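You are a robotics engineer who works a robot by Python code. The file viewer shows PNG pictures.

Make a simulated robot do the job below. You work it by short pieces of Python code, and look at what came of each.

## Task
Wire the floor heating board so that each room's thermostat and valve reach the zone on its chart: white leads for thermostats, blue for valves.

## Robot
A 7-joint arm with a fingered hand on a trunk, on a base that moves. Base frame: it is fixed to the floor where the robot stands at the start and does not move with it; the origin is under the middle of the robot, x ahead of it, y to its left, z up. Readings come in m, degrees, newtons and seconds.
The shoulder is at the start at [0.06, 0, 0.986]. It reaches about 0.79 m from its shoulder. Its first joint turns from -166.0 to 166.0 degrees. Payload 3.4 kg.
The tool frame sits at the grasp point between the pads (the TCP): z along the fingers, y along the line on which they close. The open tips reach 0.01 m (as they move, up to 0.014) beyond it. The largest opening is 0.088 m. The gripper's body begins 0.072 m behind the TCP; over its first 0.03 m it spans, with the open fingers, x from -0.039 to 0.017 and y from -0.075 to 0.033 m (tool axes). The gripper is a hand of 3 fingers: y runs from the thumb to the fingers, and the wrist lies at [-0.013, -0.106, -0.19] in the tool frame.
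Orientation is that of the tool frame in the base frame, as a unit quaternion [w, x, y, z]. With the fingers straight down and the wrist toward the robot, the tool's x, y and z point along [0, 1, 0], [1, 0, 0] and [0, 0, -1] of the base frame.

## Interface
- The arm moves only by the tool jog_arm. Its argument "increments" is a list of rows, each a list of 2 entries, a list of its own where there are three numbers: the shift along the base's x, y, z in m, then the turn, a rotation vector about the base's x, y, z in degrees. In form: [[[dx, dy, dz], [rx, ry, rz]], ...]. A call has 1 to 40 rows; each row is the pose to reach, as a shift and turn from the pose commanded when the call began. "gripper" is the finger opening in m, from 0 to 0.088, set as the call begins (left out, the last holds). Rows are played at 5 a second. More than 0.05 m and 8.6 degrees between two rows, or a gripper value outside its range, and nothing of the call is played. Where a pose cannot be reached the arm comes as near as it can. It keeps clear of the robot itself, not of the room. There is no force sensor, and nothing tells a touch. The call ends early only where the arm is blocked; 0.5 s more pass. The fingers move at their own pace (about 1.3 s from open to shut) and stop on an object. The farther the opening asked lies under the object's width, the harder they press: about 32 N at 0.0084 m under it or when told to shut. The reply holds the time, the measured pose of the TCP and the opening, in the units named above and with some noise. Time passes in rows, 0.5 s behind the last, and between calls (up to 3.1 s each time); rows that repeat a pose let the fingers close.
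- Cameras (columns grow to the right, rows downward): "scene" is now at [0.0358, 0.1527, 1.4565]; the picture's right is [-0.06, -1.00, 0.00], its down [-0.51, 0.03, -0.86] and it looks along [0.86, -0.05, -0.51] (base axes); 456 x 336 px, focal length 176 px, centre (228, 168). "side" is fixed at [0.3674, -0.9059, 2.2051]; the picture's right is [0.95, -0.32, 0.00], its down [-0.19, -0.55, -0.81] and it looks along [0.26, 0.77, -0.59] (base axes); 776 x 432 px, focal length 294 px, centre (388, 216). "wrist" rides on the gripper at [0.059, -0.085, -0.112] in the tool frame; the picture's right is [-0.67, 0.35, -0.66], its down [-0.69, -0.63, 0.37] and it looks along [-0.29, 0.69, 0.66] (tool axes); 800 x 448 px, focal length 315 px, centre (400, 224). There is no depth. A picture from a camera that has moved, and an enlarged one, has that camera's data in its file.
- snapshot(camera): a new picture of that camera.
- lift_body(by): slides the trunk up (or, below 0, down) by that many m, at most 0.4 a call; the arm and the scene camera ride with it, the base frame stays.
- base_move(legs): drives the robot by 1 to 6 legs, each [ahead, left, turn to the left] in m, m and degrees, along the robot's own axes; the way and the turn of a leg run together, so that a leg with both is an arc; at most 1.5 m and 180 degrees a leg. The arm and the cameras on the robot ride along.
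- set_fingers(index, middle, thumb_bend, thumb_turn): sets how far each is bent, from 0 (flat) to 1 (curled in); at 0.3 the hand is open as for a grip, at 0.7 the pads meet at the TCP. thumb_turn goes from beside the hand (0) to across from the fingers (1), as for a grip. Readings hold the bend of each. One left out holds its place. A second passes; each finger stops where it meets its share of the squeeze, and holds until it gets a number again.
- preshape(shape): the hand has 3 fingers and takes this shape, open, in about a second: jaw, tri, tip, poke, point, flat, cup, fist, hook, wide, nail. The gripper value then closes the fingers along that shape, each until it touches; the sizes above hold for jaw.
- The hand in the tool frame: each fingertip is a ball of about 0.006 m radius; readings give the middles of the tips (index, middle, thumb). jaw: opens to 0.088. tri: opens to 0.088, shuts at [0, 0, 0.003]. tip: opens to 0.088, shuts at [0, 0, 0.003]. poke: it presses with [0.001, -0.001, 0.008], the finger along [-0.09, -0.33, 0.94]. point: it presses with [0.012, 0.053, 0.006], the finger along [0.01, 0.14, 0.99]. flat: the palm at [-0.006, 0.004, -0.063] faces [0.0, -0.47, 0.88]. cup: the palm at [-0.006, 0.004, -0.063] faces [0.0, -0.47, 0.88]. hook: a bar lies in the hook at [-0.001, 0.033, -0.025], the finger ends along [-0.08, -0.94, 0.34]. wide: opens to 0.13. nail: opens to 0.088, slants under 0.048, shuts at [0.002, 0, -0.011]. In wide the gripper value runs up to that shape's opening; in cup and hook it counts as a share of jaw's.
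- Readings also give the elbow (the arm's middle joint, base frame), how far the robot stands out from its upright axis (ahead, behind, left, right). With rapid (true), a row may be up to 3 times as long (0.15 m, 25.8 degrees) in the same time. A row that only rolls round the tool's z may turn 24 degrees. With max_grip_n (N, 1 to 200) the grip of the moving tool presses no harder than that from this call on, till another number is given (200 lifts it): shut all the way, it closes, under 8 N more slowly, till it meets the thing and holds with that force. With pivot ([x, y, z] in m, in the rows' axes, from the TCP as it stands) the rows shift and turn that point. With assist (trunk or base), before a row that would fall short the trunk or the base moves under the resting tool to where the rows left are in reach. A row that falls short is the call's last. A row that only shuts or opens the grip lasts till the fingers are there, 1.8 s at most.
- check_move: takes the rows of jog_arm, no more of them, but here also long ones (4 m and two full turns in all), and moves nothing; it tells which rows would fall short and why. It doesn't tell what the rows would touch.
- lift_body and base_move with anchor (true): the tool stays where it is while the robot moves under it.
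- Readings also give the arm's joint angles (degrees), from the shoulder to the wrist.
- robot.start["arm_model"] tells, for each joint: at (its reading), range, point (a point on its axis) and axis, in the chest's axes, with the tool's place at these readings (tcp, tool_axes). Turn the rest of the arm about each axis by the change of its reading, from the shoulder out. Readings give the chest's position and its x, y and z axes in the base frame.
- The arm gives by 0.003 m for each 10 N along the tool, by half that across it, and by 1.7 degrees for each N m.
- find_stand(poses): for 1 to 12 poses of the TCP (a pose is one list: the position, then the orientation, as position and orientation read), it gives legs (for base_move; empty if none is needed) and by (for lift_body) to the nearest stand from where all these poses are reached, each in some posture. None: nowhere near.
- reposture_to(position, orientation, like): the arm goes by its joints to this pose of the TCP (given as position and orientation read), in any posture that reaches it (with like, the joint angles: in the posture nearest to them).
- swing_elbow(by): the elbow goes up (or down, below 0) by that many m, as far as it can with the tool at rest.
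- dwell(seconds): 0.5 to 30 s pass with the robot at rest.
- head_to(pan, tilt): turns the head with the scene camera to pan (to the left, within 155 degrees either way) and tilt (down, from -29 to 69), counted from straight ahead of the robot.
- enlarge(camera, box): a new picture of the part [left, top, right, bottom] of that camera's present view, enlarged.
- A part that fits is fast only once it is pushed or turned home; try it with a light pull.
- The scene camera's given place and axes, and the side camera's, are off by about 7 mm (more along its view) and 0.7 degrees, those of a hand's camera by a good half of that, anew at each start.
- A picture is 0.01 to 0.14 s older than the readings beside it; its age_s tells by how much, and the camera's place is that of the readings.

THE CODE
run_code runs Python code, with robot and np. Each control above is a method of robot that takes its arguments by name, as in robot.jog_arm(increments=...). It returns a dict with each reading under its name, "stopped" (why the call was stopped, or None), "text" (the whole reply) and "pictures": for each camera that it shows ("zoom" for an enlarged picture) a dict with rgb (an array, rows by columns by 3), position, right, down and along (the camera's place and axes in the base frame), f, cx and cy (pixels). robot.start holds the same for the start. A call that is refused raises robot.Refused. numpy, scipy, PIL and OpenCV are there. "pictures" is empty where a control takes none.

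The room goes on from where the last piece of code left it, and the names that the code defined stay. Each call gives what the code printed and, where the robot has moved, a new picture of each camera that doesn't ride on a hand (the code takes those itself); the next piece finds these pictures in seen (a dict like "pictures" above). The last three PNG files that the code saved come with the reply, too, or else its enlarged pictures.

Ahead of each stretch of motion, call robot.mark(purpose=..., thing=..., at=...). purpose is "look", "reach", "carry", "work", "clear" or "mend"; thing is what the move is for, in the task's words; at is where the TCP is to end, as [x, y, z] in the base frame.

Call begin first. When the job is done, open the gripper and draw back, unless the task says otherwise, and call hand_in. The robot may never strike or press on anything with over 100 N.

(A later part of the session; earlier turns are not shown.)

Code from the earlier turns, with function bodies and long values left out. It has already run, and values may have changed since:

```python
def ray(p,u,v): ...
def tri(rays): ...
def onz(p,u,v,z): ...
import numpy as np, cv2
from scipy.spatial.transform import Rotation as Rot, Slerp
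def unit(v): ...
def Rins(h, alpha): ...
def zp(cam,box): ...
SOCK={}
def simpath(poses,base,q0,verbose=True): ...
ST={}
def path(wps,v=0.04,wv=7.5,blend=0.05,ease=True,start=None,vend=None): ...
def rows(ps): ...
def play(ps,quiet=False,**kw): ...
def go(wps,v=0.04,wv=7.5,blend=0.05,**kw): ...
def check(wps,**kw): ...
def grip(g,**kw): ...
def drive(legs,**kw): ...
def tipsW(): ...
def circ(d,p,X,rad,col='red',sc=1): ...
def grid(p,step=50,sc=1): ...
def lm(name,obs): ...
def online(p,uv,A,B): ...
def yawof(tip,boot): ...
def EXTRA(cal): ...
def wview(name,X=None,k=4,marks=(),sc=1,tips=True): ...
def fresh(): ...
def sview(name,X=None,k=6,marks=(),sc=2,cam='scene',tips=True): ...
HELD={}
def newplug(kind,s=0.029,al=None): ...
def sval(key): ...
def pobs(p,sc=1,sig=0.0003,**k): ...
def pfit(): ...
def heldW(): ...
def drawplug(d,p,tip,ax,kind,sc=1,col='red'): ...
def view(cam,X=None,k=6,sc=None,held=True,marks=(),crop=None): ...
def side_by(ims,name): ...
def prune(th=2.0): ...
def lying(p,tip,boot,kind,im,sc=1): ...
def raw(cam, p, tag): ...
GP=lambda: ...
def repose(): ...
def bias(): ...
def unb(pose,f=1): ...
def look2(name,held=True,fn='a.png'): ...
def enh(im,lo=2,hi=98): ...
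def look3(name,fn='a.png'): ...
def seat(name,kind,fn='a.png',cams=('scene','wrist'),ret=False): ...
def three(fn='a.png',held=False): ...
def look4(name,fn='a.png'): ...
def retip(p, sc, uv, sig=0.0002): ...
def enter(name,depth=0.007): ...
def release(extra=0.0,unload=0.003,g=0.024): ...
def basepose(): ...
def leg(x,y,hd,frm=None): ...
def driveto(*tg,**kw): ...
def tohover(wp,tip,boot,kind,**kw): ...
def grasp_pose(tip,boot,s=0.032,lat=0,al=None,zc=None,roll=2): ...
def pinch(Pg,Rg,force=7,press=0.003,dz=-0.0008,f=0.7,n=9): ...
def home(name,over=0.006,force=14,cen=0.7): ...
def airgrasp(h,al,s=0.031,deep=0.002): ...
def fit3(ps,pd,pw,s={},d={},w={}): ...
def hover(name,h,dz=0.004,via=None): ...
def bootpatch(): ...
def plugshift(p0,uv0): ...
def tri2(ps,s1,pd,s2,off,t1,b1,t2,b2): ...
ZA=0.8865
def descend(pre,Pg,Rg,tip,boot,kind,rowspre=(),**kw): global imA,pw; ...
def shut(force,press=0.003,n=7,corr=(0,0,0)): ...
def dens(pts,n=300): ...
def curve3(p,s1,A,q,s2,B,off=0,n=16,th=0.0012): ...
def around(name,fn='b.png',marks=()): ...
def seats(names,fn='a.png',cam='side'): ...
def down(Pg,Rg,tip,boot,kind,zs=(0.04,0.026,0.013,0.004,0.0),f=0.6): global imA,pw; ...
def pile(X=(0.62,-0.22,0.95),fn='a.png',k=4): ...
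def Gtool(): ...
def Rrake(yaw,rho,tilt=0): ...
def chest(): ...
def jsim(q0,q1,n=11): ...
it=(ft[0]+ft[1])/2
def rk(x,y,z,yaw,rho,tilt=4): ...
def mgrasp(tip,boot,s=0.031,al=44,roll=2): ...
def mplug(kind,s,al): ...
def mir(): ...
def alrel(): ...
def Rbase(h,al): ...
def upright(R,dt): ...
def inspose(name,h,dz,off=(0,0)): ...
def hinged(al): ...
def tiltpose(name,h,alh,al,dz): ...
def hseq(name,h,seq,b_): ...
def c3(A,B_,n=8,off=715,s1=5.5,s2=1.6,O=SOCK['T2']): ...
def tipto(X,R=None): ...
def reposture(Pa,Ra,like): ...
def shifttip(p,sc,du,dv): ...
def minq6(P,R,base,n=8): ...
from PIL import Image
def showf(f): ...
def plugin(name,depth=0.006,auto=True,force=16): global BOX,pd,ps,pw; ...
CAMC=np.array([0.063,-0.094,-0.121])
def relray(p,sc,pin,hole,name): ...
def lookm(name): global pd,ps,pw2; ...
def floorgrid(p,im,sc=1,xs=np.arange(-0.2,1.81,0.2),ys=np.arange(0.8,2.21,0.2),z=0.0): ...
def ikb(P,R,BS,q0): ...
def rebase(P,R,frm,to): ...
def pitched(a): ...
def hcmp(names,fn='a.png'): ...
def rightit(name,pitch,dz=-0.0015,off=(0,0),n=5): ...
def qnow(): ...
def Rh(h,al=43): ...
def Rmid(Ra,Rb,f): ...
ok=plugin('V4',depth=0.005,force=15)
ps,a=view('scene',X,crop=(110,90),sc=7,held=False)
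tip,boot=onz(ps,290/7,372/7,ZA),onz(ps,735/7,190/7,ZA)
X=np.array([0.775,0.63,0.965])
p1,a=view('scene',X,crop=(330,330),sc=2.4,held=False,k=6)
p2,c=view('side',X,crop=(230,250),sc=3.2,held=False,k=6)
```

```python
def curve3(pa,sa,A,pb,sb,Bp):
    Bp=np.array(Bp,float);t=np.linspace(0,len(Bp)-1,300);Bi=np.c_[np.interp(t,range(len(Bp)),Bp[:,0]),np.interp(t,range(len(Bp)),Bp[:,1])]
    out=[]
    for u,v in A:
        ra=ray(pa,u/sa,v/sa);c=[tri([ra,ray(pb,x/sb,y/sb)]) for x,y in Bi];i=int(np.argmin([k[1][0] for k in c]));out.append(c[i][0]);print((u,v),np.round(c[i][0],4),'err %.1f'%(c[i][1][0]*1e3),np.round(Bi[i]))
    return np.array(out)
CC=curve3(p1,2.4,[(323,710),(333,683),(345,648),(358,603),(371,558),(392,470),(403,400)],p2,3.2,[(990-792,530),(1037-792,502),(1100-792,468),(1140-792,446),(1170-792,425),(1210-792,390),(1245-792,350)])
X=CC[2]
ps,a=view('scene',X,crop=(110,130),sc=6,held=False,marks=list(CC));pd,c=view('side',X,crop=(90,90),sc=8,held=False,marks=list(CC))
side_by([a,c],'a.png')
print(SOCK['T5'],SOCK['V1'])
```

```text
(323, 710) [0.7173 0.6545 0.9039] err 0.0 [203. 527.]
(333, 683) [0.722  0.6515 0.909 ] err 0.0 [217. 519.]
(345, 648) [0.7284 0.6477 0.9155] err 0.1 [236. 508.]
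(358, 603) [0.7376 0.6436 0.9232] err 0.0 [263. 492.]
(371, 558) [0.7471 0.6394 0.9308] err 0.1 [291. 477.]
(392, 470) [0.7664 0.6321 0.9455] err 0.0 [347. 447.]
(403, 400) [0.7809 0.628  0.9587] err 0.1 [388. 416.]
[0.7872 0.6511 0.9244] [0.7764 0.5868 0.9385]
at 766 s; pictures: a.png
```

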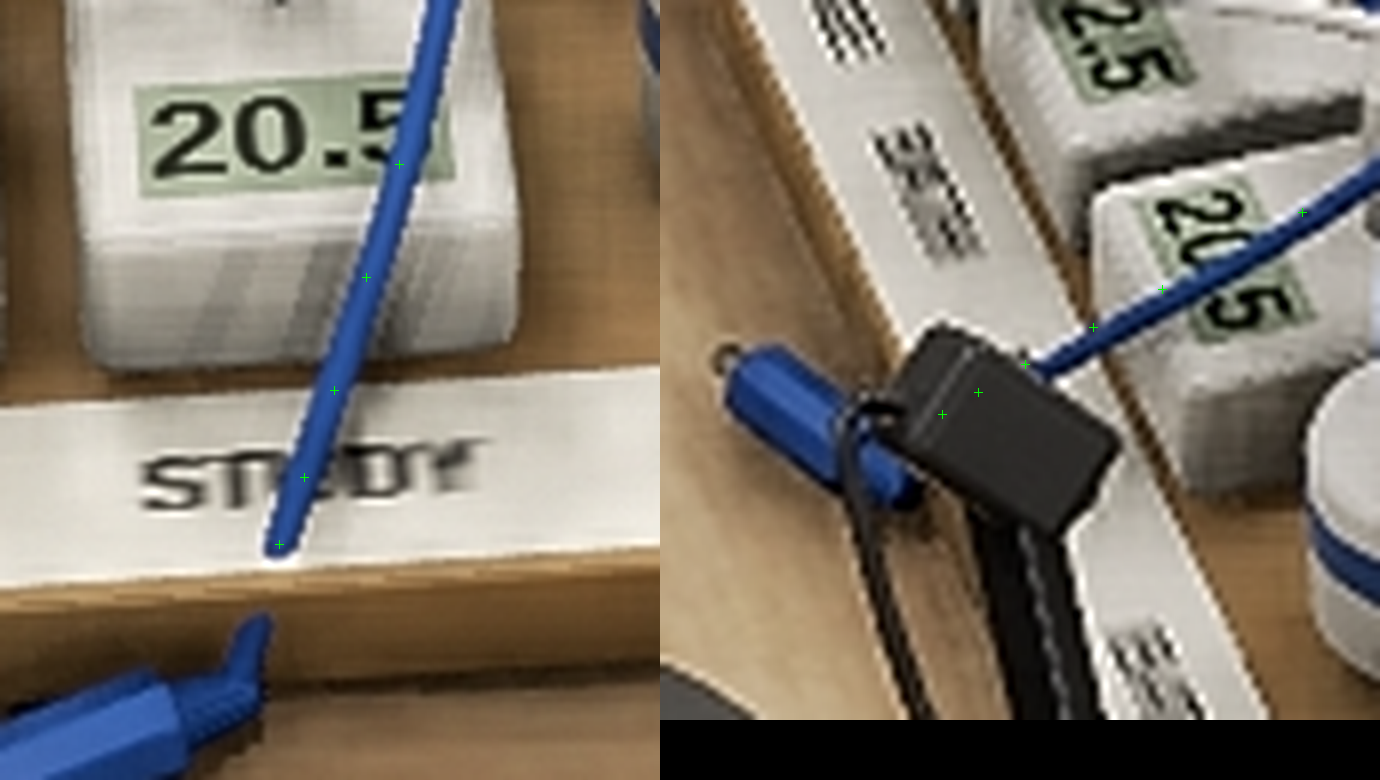

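```python
CC=curve3(ps,6,[(303,477),(320,430),(334,390),(350,335),(366,277),(399,164)],pd,8,[(960-660,421),(1045-660,367),(1100-660,333),(1165-660,296),(1305-660,218),(1380-660,172)])
print('T5 front',onz(ps,300/6,365/6,0.899),onz(ps,300/6,232/6,0.9244))
Gc=CC[3]*0.7+CC[2]*0.3;dc=unit(CC[5]-CC[1]);print(Gc,dc,np.degrees(np.arctan2(dc[1],dc[0])),np.degrees(np.arcsin(dc[2])),np.linalg.norm(Gc-boot))
Rq=Rins(-12,52);TIPM=np.array([0.0,-0.0005,0.003]);Pq=Gc-Rq@TIPM
pre,back=release(unload=0.004)
back=(back[0]+[-0.002,-0.002,0],back[1])
W=[back,(np.array([0.72,0.39,1.03]),Rmid(back[1],Rq,0.1)),(np.array([0.66,0.52,1.03]),Rmid(back[1],Rq,0.55)),(Pq-Rq[:,2]*0.08,Rq),(Pq-Rq[:,2]*0.035,Rq)]
B,C=chest();BS=[B[0],B[1],B[2],basepose()[2]]
q1,w=simpath([('w%d'%i,p,r) for i,(p,r) in enumerate(W)]+[('g',Pq,Rq)],BS,qnow())
PP=pre+path(W,start=pre[-1]);print(len(PP));r=robot.check_move(increments=rows(PP[:40]));print(r['text'])
print('wrist',Pq+Rq@[-0.013,-0.106,-0.19],'cam',Pq+Rq@CAMC)
```

```text
(303, 477) [0.7239 0.6515 0.907 ] err 0.1 [331. 401.]
(320, 430) [0.7273 0.6495 0.9107] err 0.0 [357. 385.]
(334, 390) [0.7302 0.6477 0.9138] err 0.0 [378. 371.]
(350, 335) [0.7344 0.6457 0.9178] err 0.0 [409. 352.]
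(366, 277) [0.7388 0.6436 0.922 ] err 0.0 [442. 332.]
(399, 164) [0.748  0.6393 0.9299] err 0.0 [509. 294.]
T5 front [0.7481 0.6507 0.899 ] [0.7438 0.6508 0.9244]
[0.7331 0.6463 0.9166] [ 0.688  -0.338   0.6422] -26.164902691217048 39.95612016047502 0.03774345908014502
  w0         [ 56  17  33 104  56  21 -15] err 0.000 elbow [0.31 0.44 1.23]
  w1         [ 56   2  31 111  53  23  -3] err 0.000 elbow [0.27 0.5  1.25]
  w2         [ 71 -47  62 125  31  32  70] err 0.000 elbow [0.21 0.7  1.18]
  w3         [ 89 -69  84  89  24  72 119] err 0.000 elbow [0.27 0.76 1.08]
  w4         [ 95 -69  92  87  22  67 123] err 0.000 elbow [0.3  0.76 1.08]
  g          [100 -70  96  83  21  65 126] err 0.000 elbow [0.32 0.76 1.07]
14
every row is in reach
fingertips at the last pose, as now bent (base frame): [[0.712, 0.64, 0.947], [0.675, 0.659, 0.981], [0.713, 0.659, 0.945]]
wrist [0.6288 0.7763 1.0607] cam [0.7264 0.7433 1.0531]
at 766 s; pictures: scene, side
```

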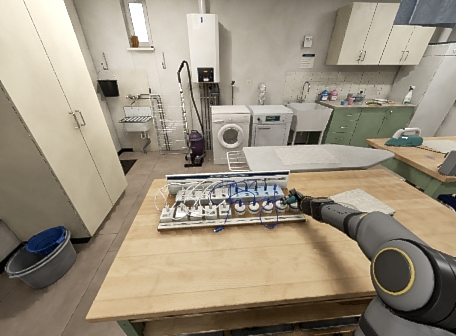

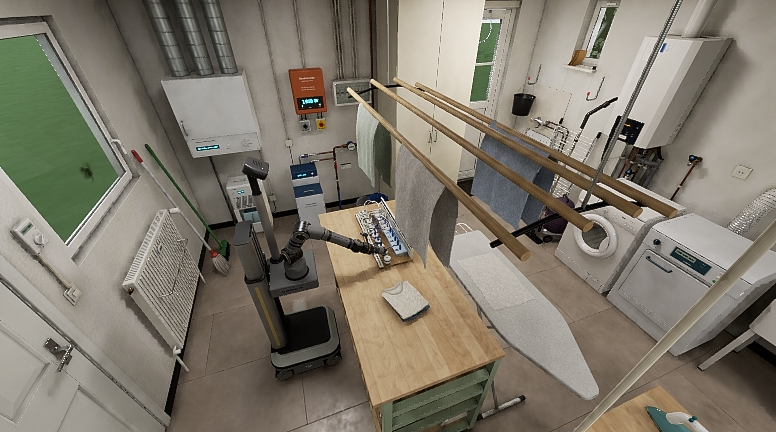

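```python
Gc=np.array([0.7312,0.6472,0.9148]);Pq=Gc-Rq@TIPM
W[-2]=(Pq-Rq[:,2]*0.08,Rq);W[-1]=(Pq-Rq[:,2]*0.03,Rq)
HELD.clear()
robot.mark(purpose="clear", thing="blue lead's plug in the kitchen valve", at=[float(x) for x in W[1][0]])
play(pre+path(W[:2],start=pre[-1]),gripper=0.022,max_grip_n=9)
robot.mark(purpose="reach", thing="last blue lead's cord", at=[float(x) for x in Pq])
go(W[2:]);print(ST['r']['fingertips'],np.round(tipsW(),4))
hcmp(['V2','V3','V4'],'b.png')
pw,b=view('wrist',Gc,k=3,held=False,marks=list(CC));b.save('a.png')
```

```text
t 767.3 P [0.7182 0.3887 1.0309] gap 0.0205 q [ 58   2  32 112  54  23  -4] | off mm [-1.8 -1.3  0.9] deg [ 0.3 -0.1 -0. ]
t 770.5 P [0.7091 0.6514 0.941 ] gap 0.0205 q [ 94 -70  92  88  23  67 123] | off mm [-2.1  0.5  0.2] deg [ 0.1 -0.1  0.2]
[[0.0, 0.0171, 0.0045], [-0.007, -0.0033, -0.0403], [-0.0008, -0.0182, 0.0029]] [[0.7083 0.6341 0.9374]
 [0.68   0.6608 0.9684]
 [0.7139 0.669  0.9382]]
at 770 s; pictures: scene, side, b.png, a.png
```

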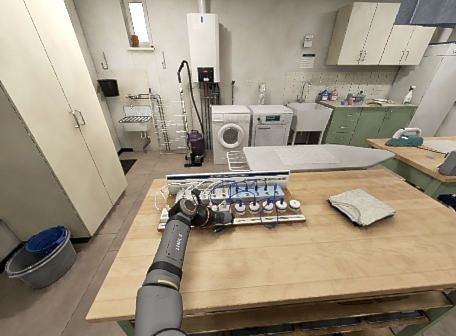

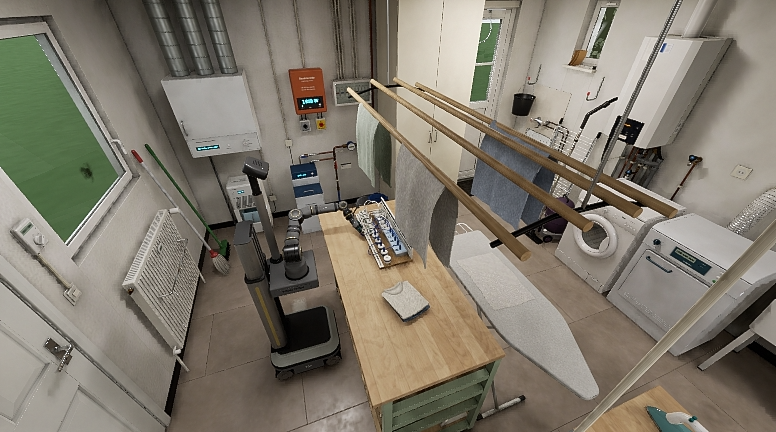

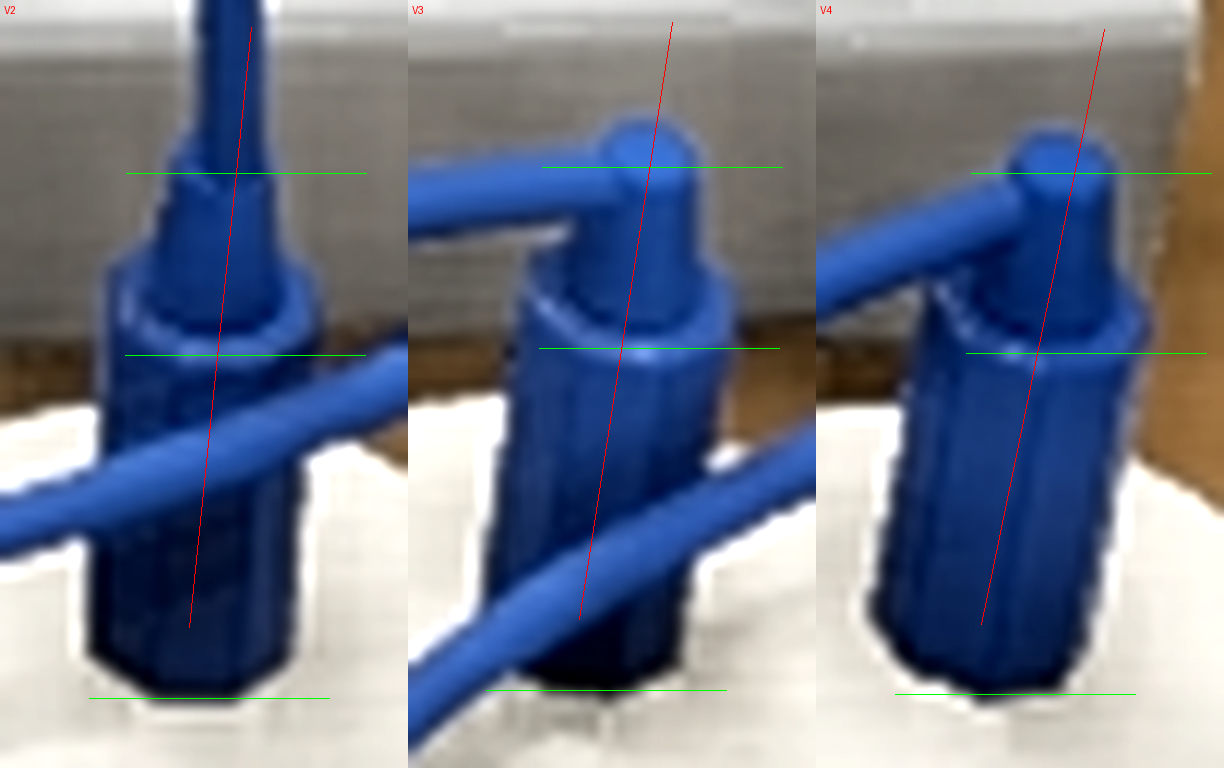

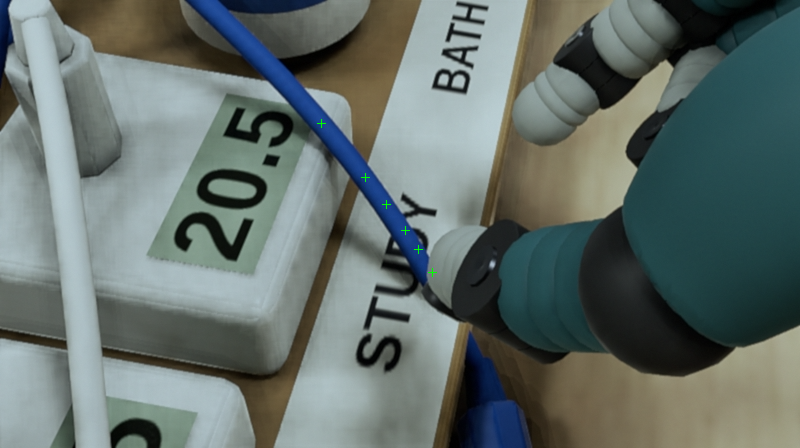

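```python
b_=(ST['P']-ST['cP'])*0.6;Pq2=Pq+Rq[:,2]*0.001-b_
play([(Pq2-Rq[:,2]*z,Rq) for z in (0.02,0.011,0.004,0.0)])
T_=tipsW();mid=(T_[0]+T_[2])/2;print(mid,(Gc-mid)*1e3,Rq.T@(Gc-mid)*1e3)
pw,imA=view('wrist',Gc,k=5,crop=(450,448),held=False,marks=list(CC));imA.save('a.png')
```

```text
t 771.6 P [0.7289 0.646  0.9157] gap 0.0205 q [ 99 -70  97  85  21  64 126] | off mm [-2.3 -0.7 -0.5] deg [ 0.1 -0.1  0.2]
[0.7309 0.6461 0.9126] [0.2764 1.0832 2.2083] [ 1.3951 -1.117  -1.7124]
at 772 s; pictures: scene, side, a.png
```

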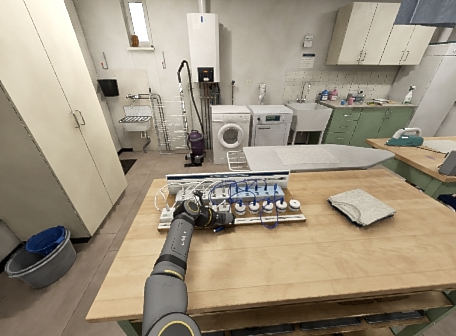

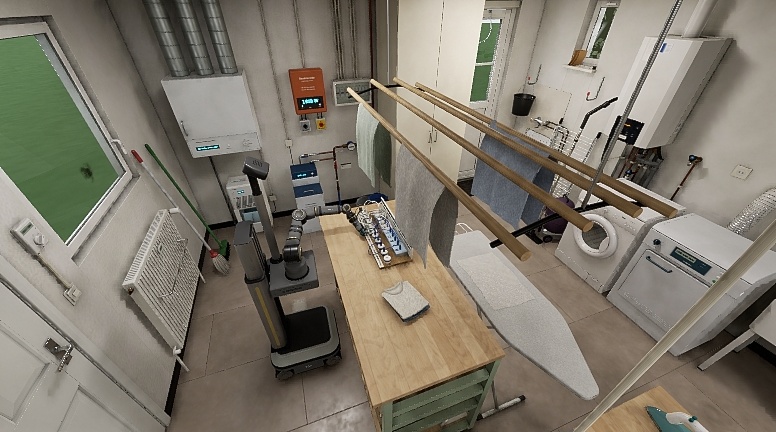

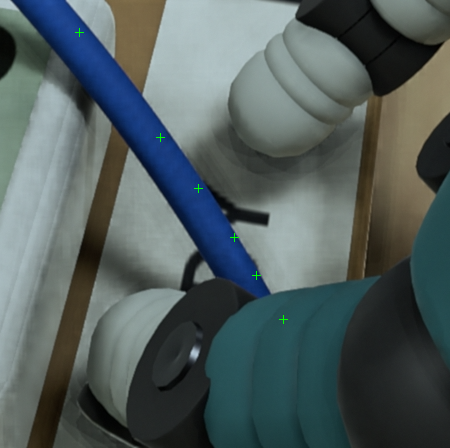

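```python
c0=ST['cP'].copy()+[0,0.001,0]
play([(c0,Rq)]*5,gripper=0.0,max_grip_n=8)
ft=np.array(ST['r']['fingertips']);print(ft.tolist(),np.linalg.norm(ft[0]-ft[2]))
_,b=view('wrist',GP(),k=5,crop=(450,448),held=False);side_by([imA,b],'a.png')
```

```text
t 773.9 P [0.7291 0.6471 0.9154] gap 0.0000 q [ 99 -70  97  84  21  64 126] | off mm [-2.1 -0.6 -0.8] deg [ 0.1 -0.   0.2]
[[0.0061, 0.002, 0.0036], [-0.0068, -0.0034, -0.0472], [0.0015, -0.0054, 0.0035]] 0.008713782186857782
at 774 s; pictures: scene, side, a.png
```

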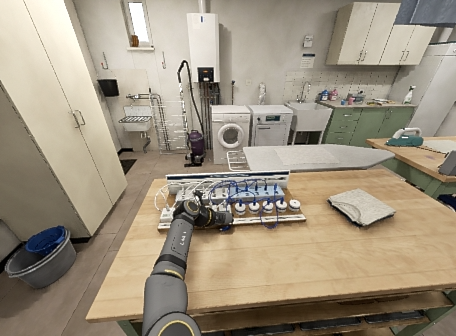

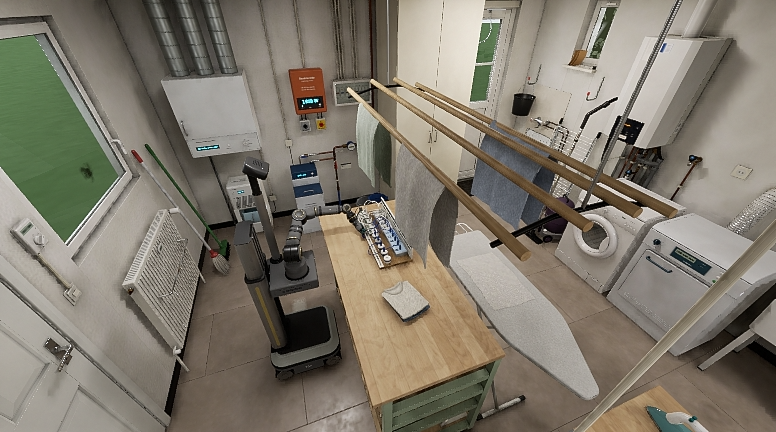

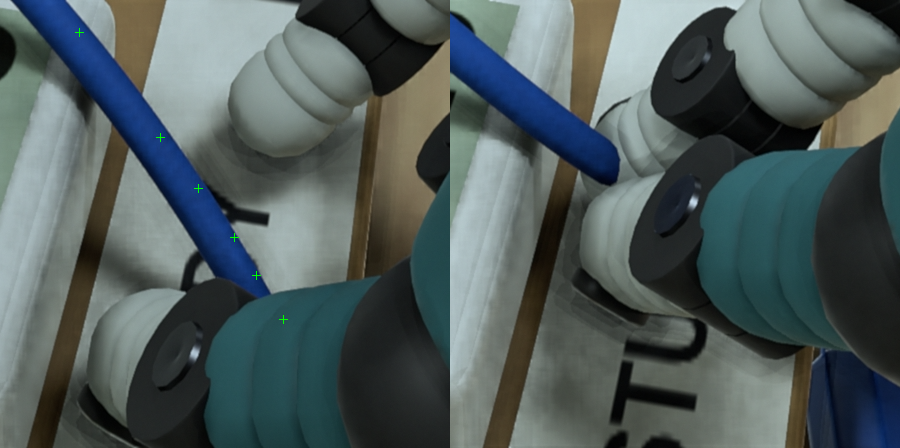

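```python
c0=ST['cP'].copy()
robot.mark(purpose="carry", thing="last blue lead, to draw its plug from the board's edge", at=[0.64,0.64,0.96])
go([(c0+[-0.012,0,0.008],Rq),(c0+[-0.04,0,0.025],Rq)],v=0.012,blend=0.01)
ft=np.array(ST['r']['fingertips']);print(ft.tolist(),np.linalg.norm(ft[0]-ft[2]))
X=ST['P']-[0,0,0.02]
ps,a=view('scene',X,crop=(200,200),sc=2.5,held=False);pd,c=view('side',X,crop=(125,125),sc=4,held=False);pw,b=view('wrist',X,k=2,crop=(500,448),held=False)
side_by([a,c,b],'a.png')
```

```text
t 775.6 P [0.689  0.6482 0.9408] gap 0.0000 q [ 90 -67  92  93  19  65 125] | off mm [-2.2  0.5 -0.4] deg [ 0.1 -0.   0.2]
[[0.0023, 0.0032, 0.0037], [-0.0074, -0.0021, -0.0491], [-0.001, -0.0049, 0.0033]] 0.008755569655939013
at 776 s; pictures: scene, side, a.png
```

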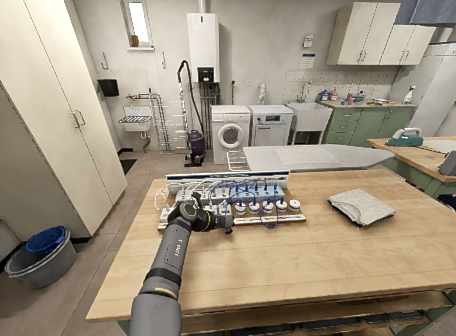

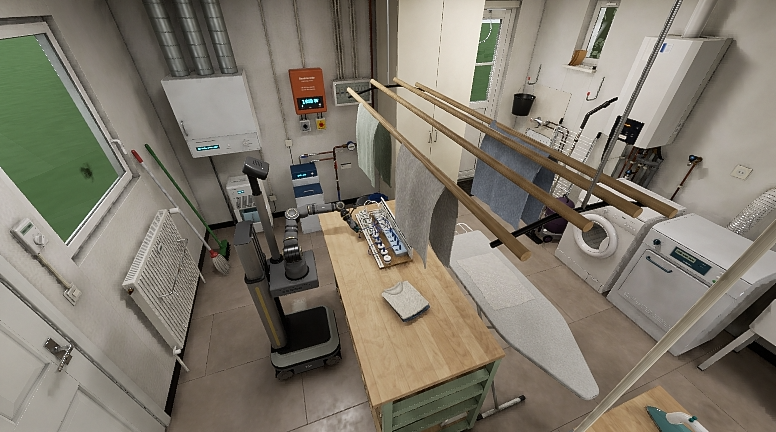

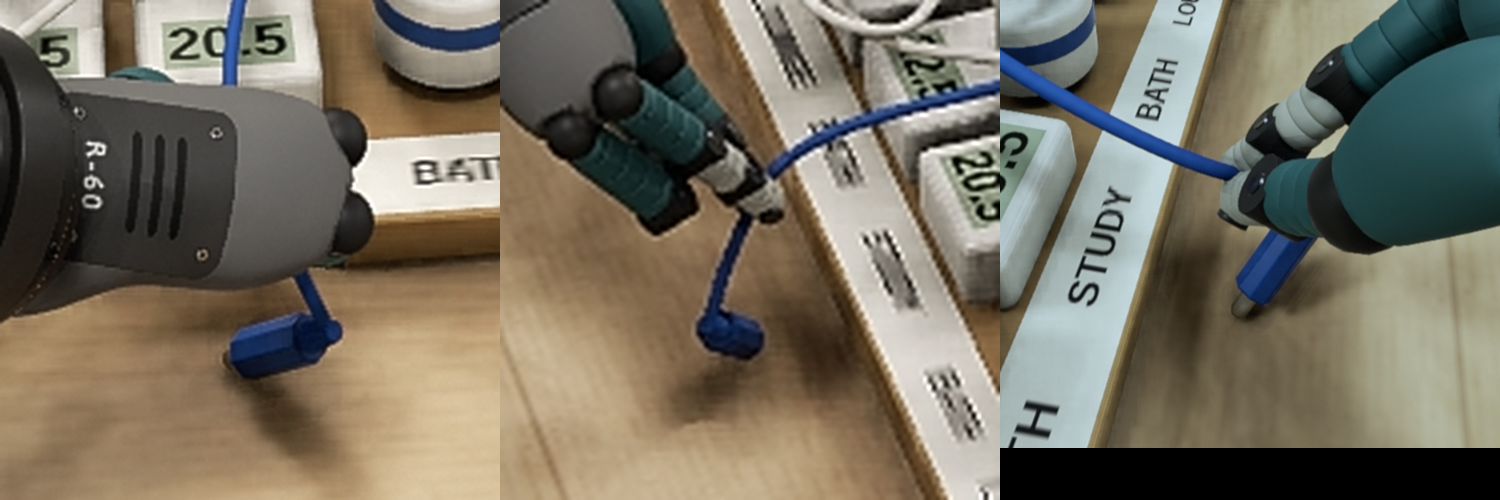

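```python
bt,e=tri([ray(ps,332/2.5,330/2.5),ray(pd,212/4,322/4)]);print('boot',bt,e)
tp,e=tri([ray(ps,229/2.5,362/2.5),ray(pw,240,314)]);print('tip',tp,e,np.linalg.norm(tp-bt))
T_=tipsW();mid=(T_[0]+T_[2])/2;print(mid,bt-mid,np.linalg.norm(bt-mid),ST['R'].T@(bt-mid))
pile(np.array([0.76,0.60,0.95]),'c.png',5)
```

```text
boot [0.6714 0.6297 0.9127] [np.float64(0.000760167323902029), np.float64(0.0007601673239020383)]
tip [0.6878 0.6546 0.8814] [np.float64(0.00024154759506650055), np.float64(0.00024154759506655218)] 0.04321469708240503
[0.6918 0.6485 0.9385] [-0.0203 -0.0188 -0.0257] 0.03780377988650633 [-0.0285  0.0226  0.0103]
at 776 s; pictures: c.png
```

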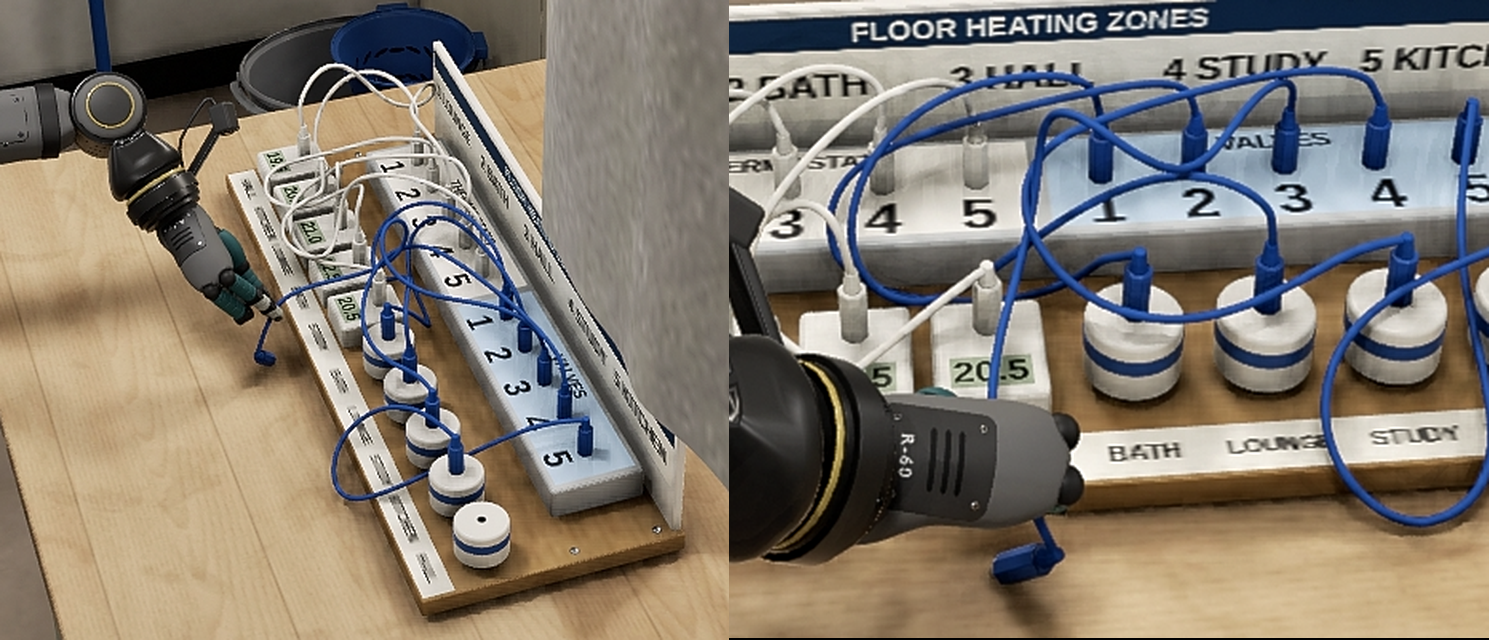

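```python
off=ST['cP']-mid
u_=np.array([np.cos(np.radians(52)),np.sin(np.radians(52)),0]);Pb=np.array([0.628,0.596,0.0])
wp=[np.array([0.665,0.63,0.962]),Pb+[0.006,0.006,0.966],Pb+[0,0,0.962]]
go([(p+off,Rq) for p in wp],v=0.014,blend=0.008)
X=ST['P']-[0.01,0.01,0.04]
ps,a=view('scene',X,crop=(200,200),sc=2.5,held=False);pd,c=view('side',X,crop=(125,125),sc=4,held=False);pw,b=view('wrist',X,k=2,crop=(500,448),held=False)
side_by([a,c,b],'a.png')
```

```text
t 777.6 P [0.6251 0.5944 0.9652] gap 0.0000 q [ 74 -62  81 114  15  59 120] | off mm [-2.3 -0.8  0.4] deg [ 0.1 -0.2  0.3]
at 778 s; pictures: scene, side, a.png
```

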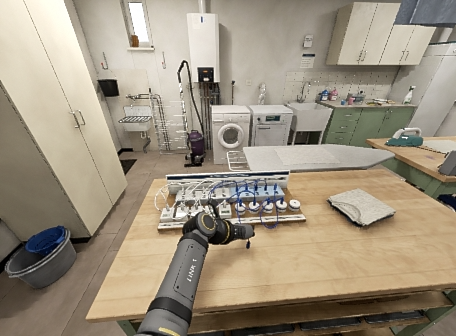

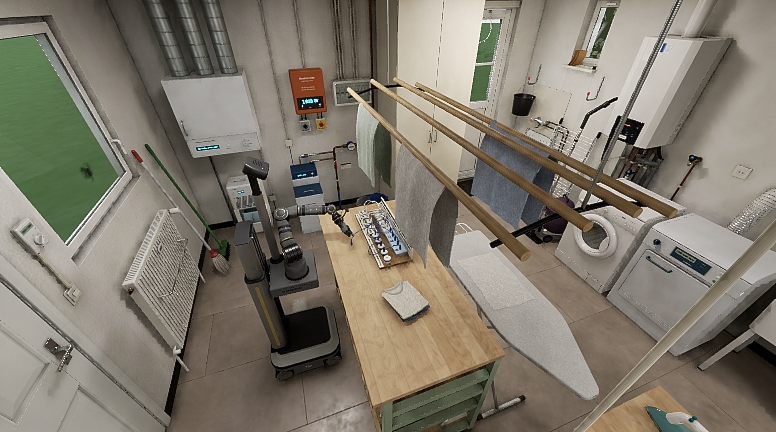

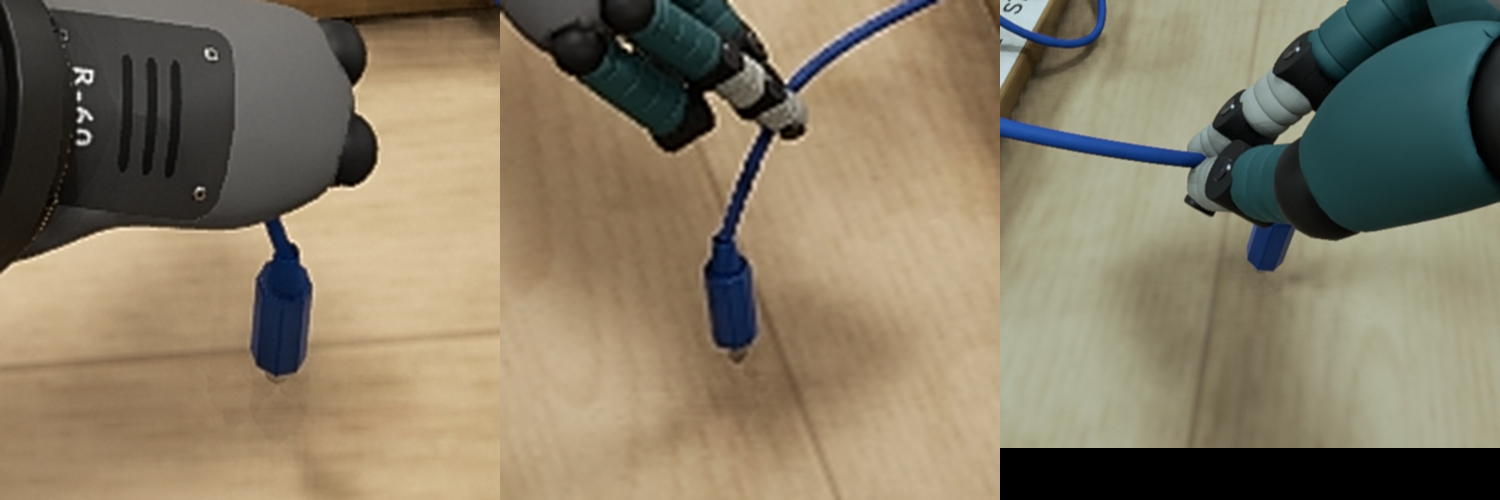

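```python
bt,e=tri([ray(ps,287/2.5,250/2.5),ray(pd,223/4,241/4)]);print('boot',bt,e)
tp,e=tri([ray(ps,276/2.5,377/2.5),ray(pd,238/4,361/4)]);print('tip',tp,e,np.linalg.norm(tp-bt))
T_=tipsW();mid=(T_[0]+T_[2])/2;print(mid,bt-mid)
```

```text
boot [0.6064 0.5783 0.9366] [np.float64(0.0003124179562551942), np.float64(0.0003124179562554698)]
tip [0.6067 0.5783 0.892 ] [np.float64(0.00046063779401719733), np.float64(0.0004606377940171449)] 0.04459613384782576
[0.6279 0.5947 0.9629] [-0.0215 -0.0164 -0.0263]
at 778 s; pictures: none, as the robot has not moved
```

```python
c0=ST['cP'].copy()
arc=[(0,-0.005),(0.003,-0.011),(0.011,-0.0135),(0.021,-0.0175),(0.031,-0.025),(0.040,-0.034),(0.047,-0.044),(0.052,-0.050)]
robot.mark(purpose="carry", thing="last blue lead's plug onto open bench", at=[float(x) for x in c0+u_*0.052+[0,0,-0.05]])
play([(c0+u_*a_+[0,0,z],Rq) for a_,z in arc])
X=np.array([0.63,0.605,0.89])
ps,a=view('scene',X,crop=(200,200),sc=2.5,held=False);pd,c=view('side',X,crop=(125,125),sc=4,held=False);pw,b=view('wrist',X,k=2,crop=(500,448),held=False)
side_by([a,c,b],'a.png')
```

```text
t 779.8 P [0.6575 0.6359 0.9141] gap 0.0000 q [ 82 -67  92 104  20  60 126] | off mm [-1.9 -0.2 -0.7] deg [ 0.1 -0.   0.2]
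at 780 s; pictures: scene, side, a.png
```

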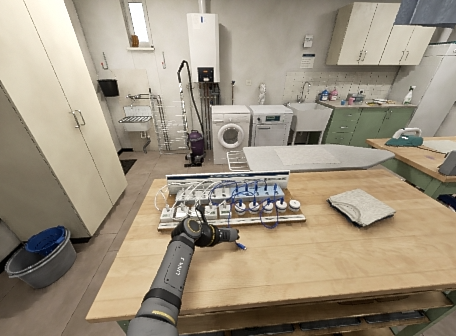

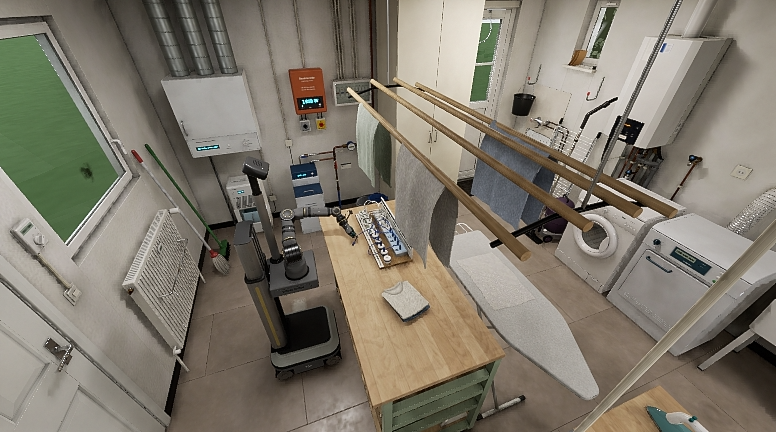

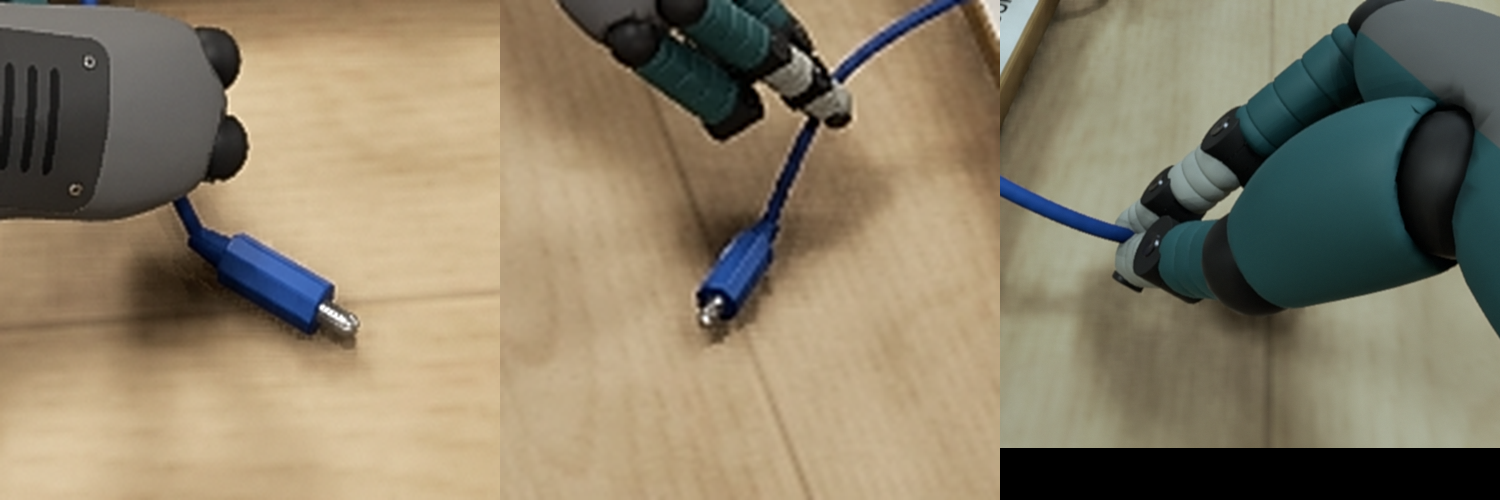

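```python
tip,boot=onz(ps,355/2.5,330/2.5,ZA),onz(ps,194/2.5,238/2.5,ZA);print(tip,boot,yawof(tip,boot),np.linalg.norm(tip-boot))
Pg,Rg=grasp_pose(tip,boot,s=0.027,al=43)
c0=ST['cP'].copy();pre=[(c0,Rq)]*2
W=[(c0-Rq[:,2]*0.035+[0,0,0.004],Rq),(np.array([0.622,0.625,0.965]),Rmid(Rq,Rg,0.35)),(Pg+[0,0,0.06],Rg)]
print(np.degrees(np.linalg.norm(Rot.from_matrix(Rg@Rq.T).as_rotvec())))
q1,w=simpath([('w%d'%i,p,r) for i,(p,r) in enumerate(W)]+[('g',Pg,Rg)],BS,qnow())
for f in np.linspace(0,1,6):
    r_=Rmid(Rq,Rg,f);p=np.array([0.625,0.62,0.955]);print(np.round(p+r_@CAMC,3),np.round(p+r_@[-0.013,-0.106,-0.19],3))
PP=pre+path(W,start=pre[-1]);print(len(PP));r=robot.check_move(increments=rows(PP[:40]));print(r['text'])
```

```text
[0.6101 0.5828 0.8865] [0.637  0.618  0.8865] -127.40244121614798 0.04429998517626295
99.11128492725436
  w0         [ 77 -64  88 105  16  64 126] err 0.000 elbow [0.22 0.76 1.1 ]
  w1         [ 81 -51  92 101   1  69  98] err 0.000 elbow [0.24 0.72 1.15]
  w2         [100 -50 110  87 -10  77  42] err 0.000 elbow [0.31 0.72 1.14]
  g          [101 -57 113  91  -5  71  46] err 0.000 elbow [0.31 0.73 1.12]
[0.62  0.717 1.089] [0.523 0.75  1.097]
[0.637 0.732 1.077] [0.54  0.749 1.109]
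[0.646 0.747 1.059] [0.56  0.753 1.115]
[0.648 0.761 1.038] [0.579 0.76  1.116]
[0.641 0.773 1.017] [0.597 0.771 1.11 ]
[0.627 0.78  0.997] [0.61  0.783 1.099]
18
every row is in reach
fingertips at the last pose, as now bent (base frame): [[0.63, 0.602, 0.945], [0.642, 0.629, 0.989], [0.623, 0.604, 0.947]]
at 780 s; pictures: scene, side
```

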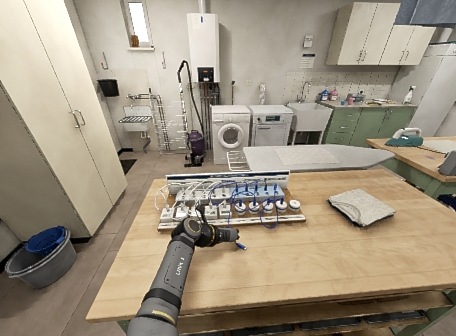

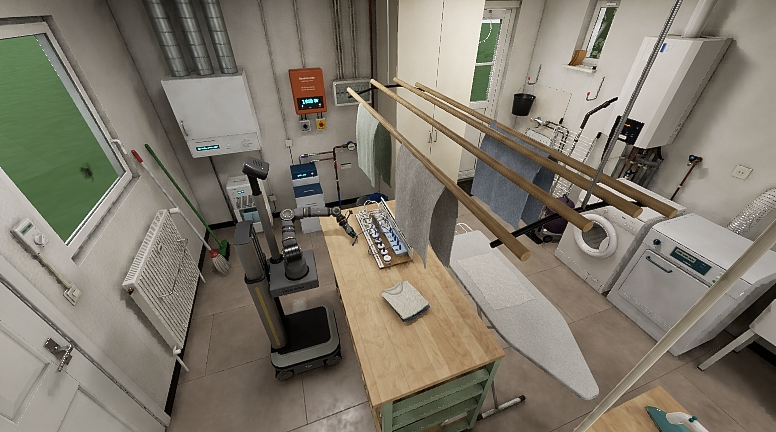

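```python
robot.mark(purpose="reach", thing="last blue lead's plug", at=[float(x) for x in Pg])
play(PP,gripper=0.022,max_grip_n=9);print(ST['r']['fingertips'])
X=(tip+boot)/2
ps,a=view('scene',X,crop=(130,110),sc=5,held=False);lying(ps,tip,boot,'b',a,5);pd,c=view('side',X,crop=(80,70),sc=8,held=False);lying(pd,tip,boot,'b',c,8)
side_by([a,c],'c.png');print(a.size)
pw,b=view('wrist',X+[0,0,0.008],k=3);lying(pw,tip,boot,'b',b);b.save('a.png')
```

```text
t 784.9 P [0.6267 0.6052 0.9503] gap 0.0226 q [100 -49 111  88 -10  77  43] | off mm [-1.6 -0.   1.4] deg [-0.   0.1 -0. ]
[[0.0, 0.0171, 0.0025], [-0.0067, -0.0039, -0.039], [0.0001, -0.0172, 0.0029]]
(650, 550)
at 785 s; pictures: scene, side, c.png, a.png
```

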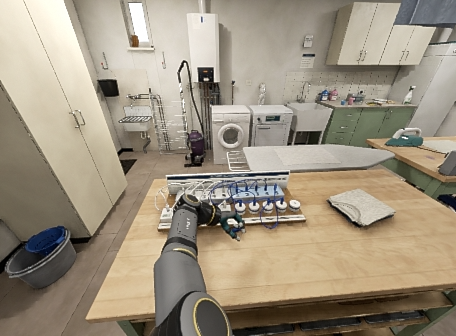

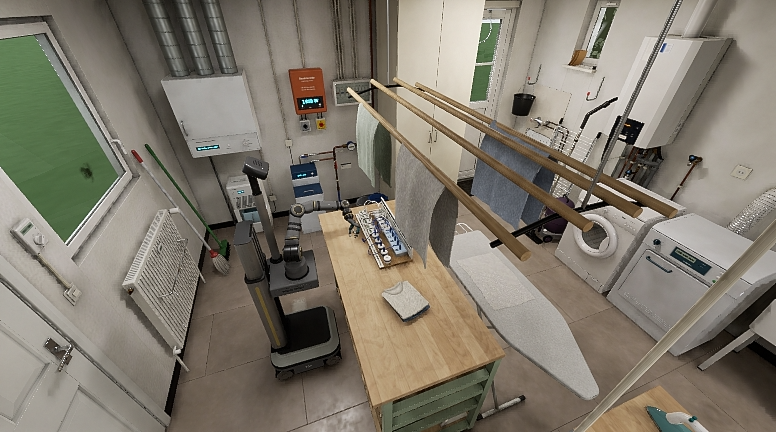

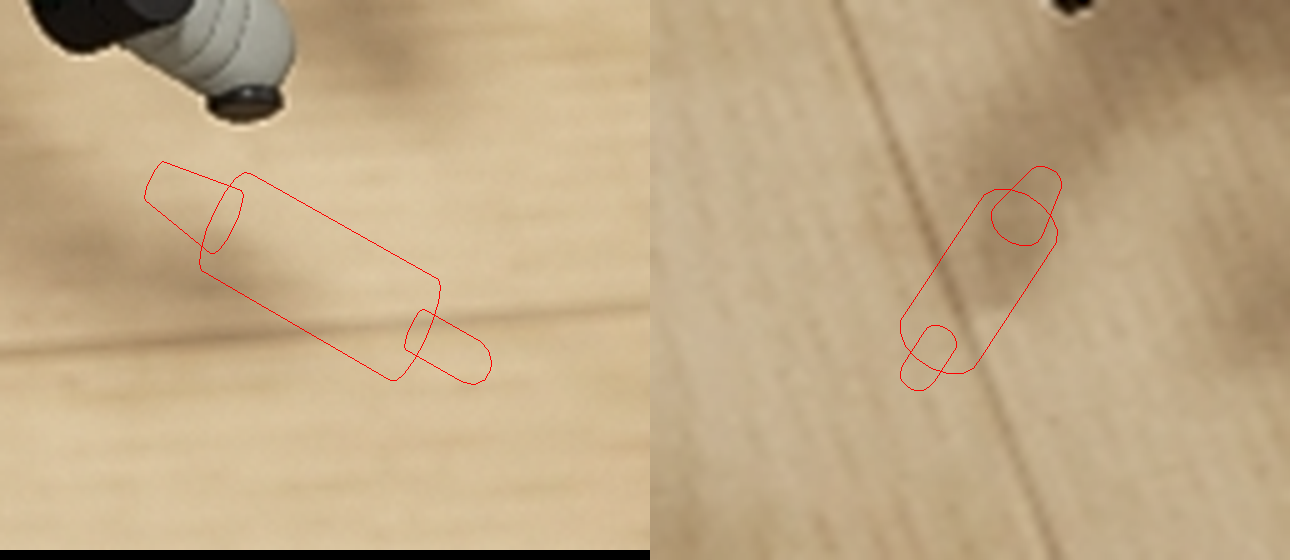

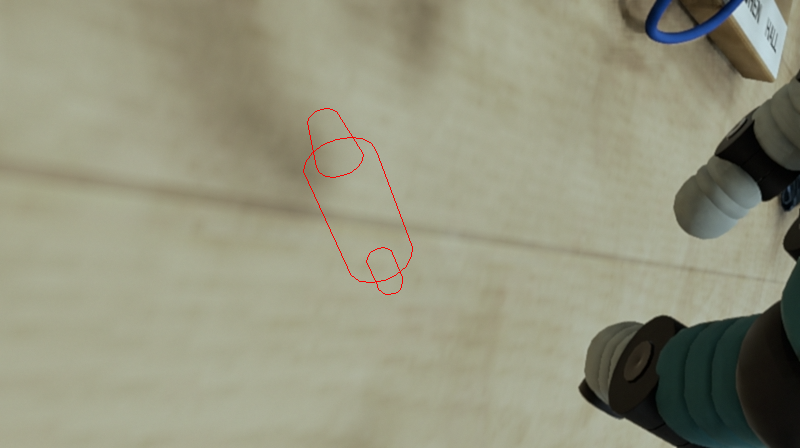

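```python
ps,pd=pile(np.array([0.70,0.62,0.93]),'c.png',5)
pw=robot.snapshot(camera='wrist')['pictures']['wrist'];Image.fromarray(pw['rgb']).save('a.png')
```

```text
at 785 s; pictures: c.png, a.png
```

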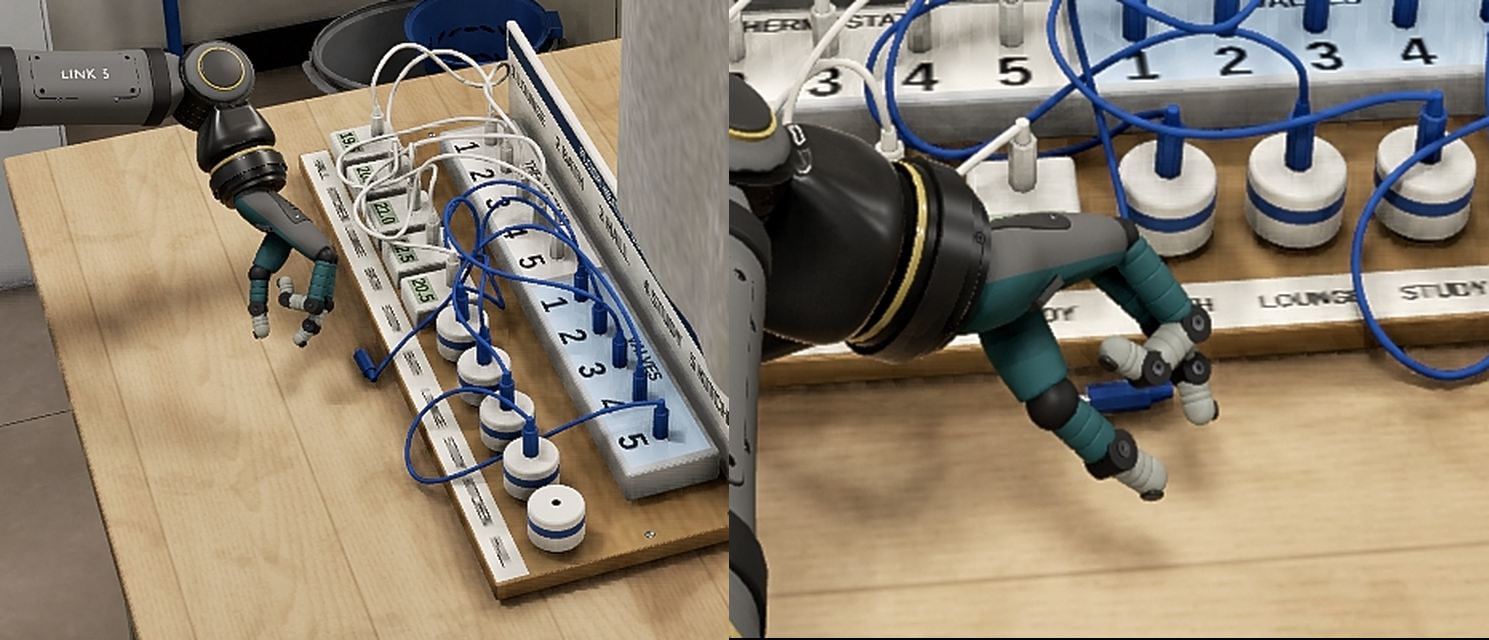

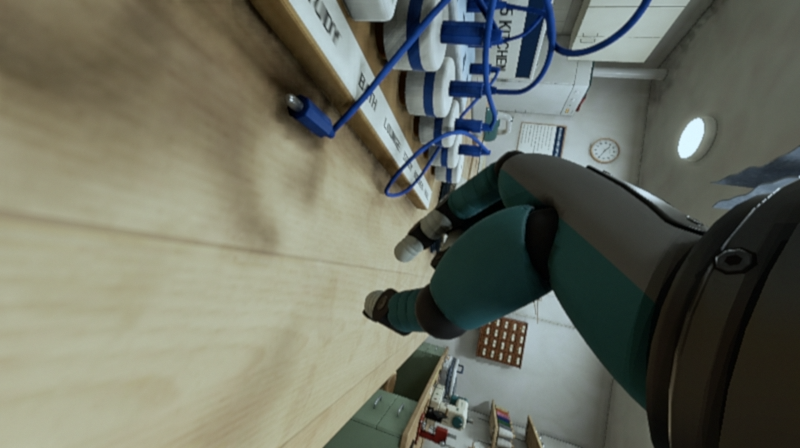

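```python
X=np.array([0.795,0.575,0.985])
p1,a=view('scene',X,crop=(340,260),sc=2.6,held=False,k=6);p2,c=view('side',X,crop=(220,230),sc=3.2,held=False,k=6)
side_by([enh(a,0.5,99.8),enh(c,0.5,99.8)],'a.png');print(a.size,c.size)
p3=zp('wrist',[400,0,680,157]);Image.fromarray(p3['rgb']).save('b.png')
X=np.array([0.70,0.60,ZA])
ps,a=view('scene',X,crop=(110,90),sc=6,held=False);pd,c=view('side',X,crop=(80,70),sc=8,held=False);pw,b=view('wrist',X,k=4,crop=(400,448),held=False)
side_by([a,c,b],'c.png');print(a.size,c.size)
```

```text
(884, 676) (704, 736)
(660, 540) (640, 560)
at 785 s; pictures: a.png, b.png, c.png
```

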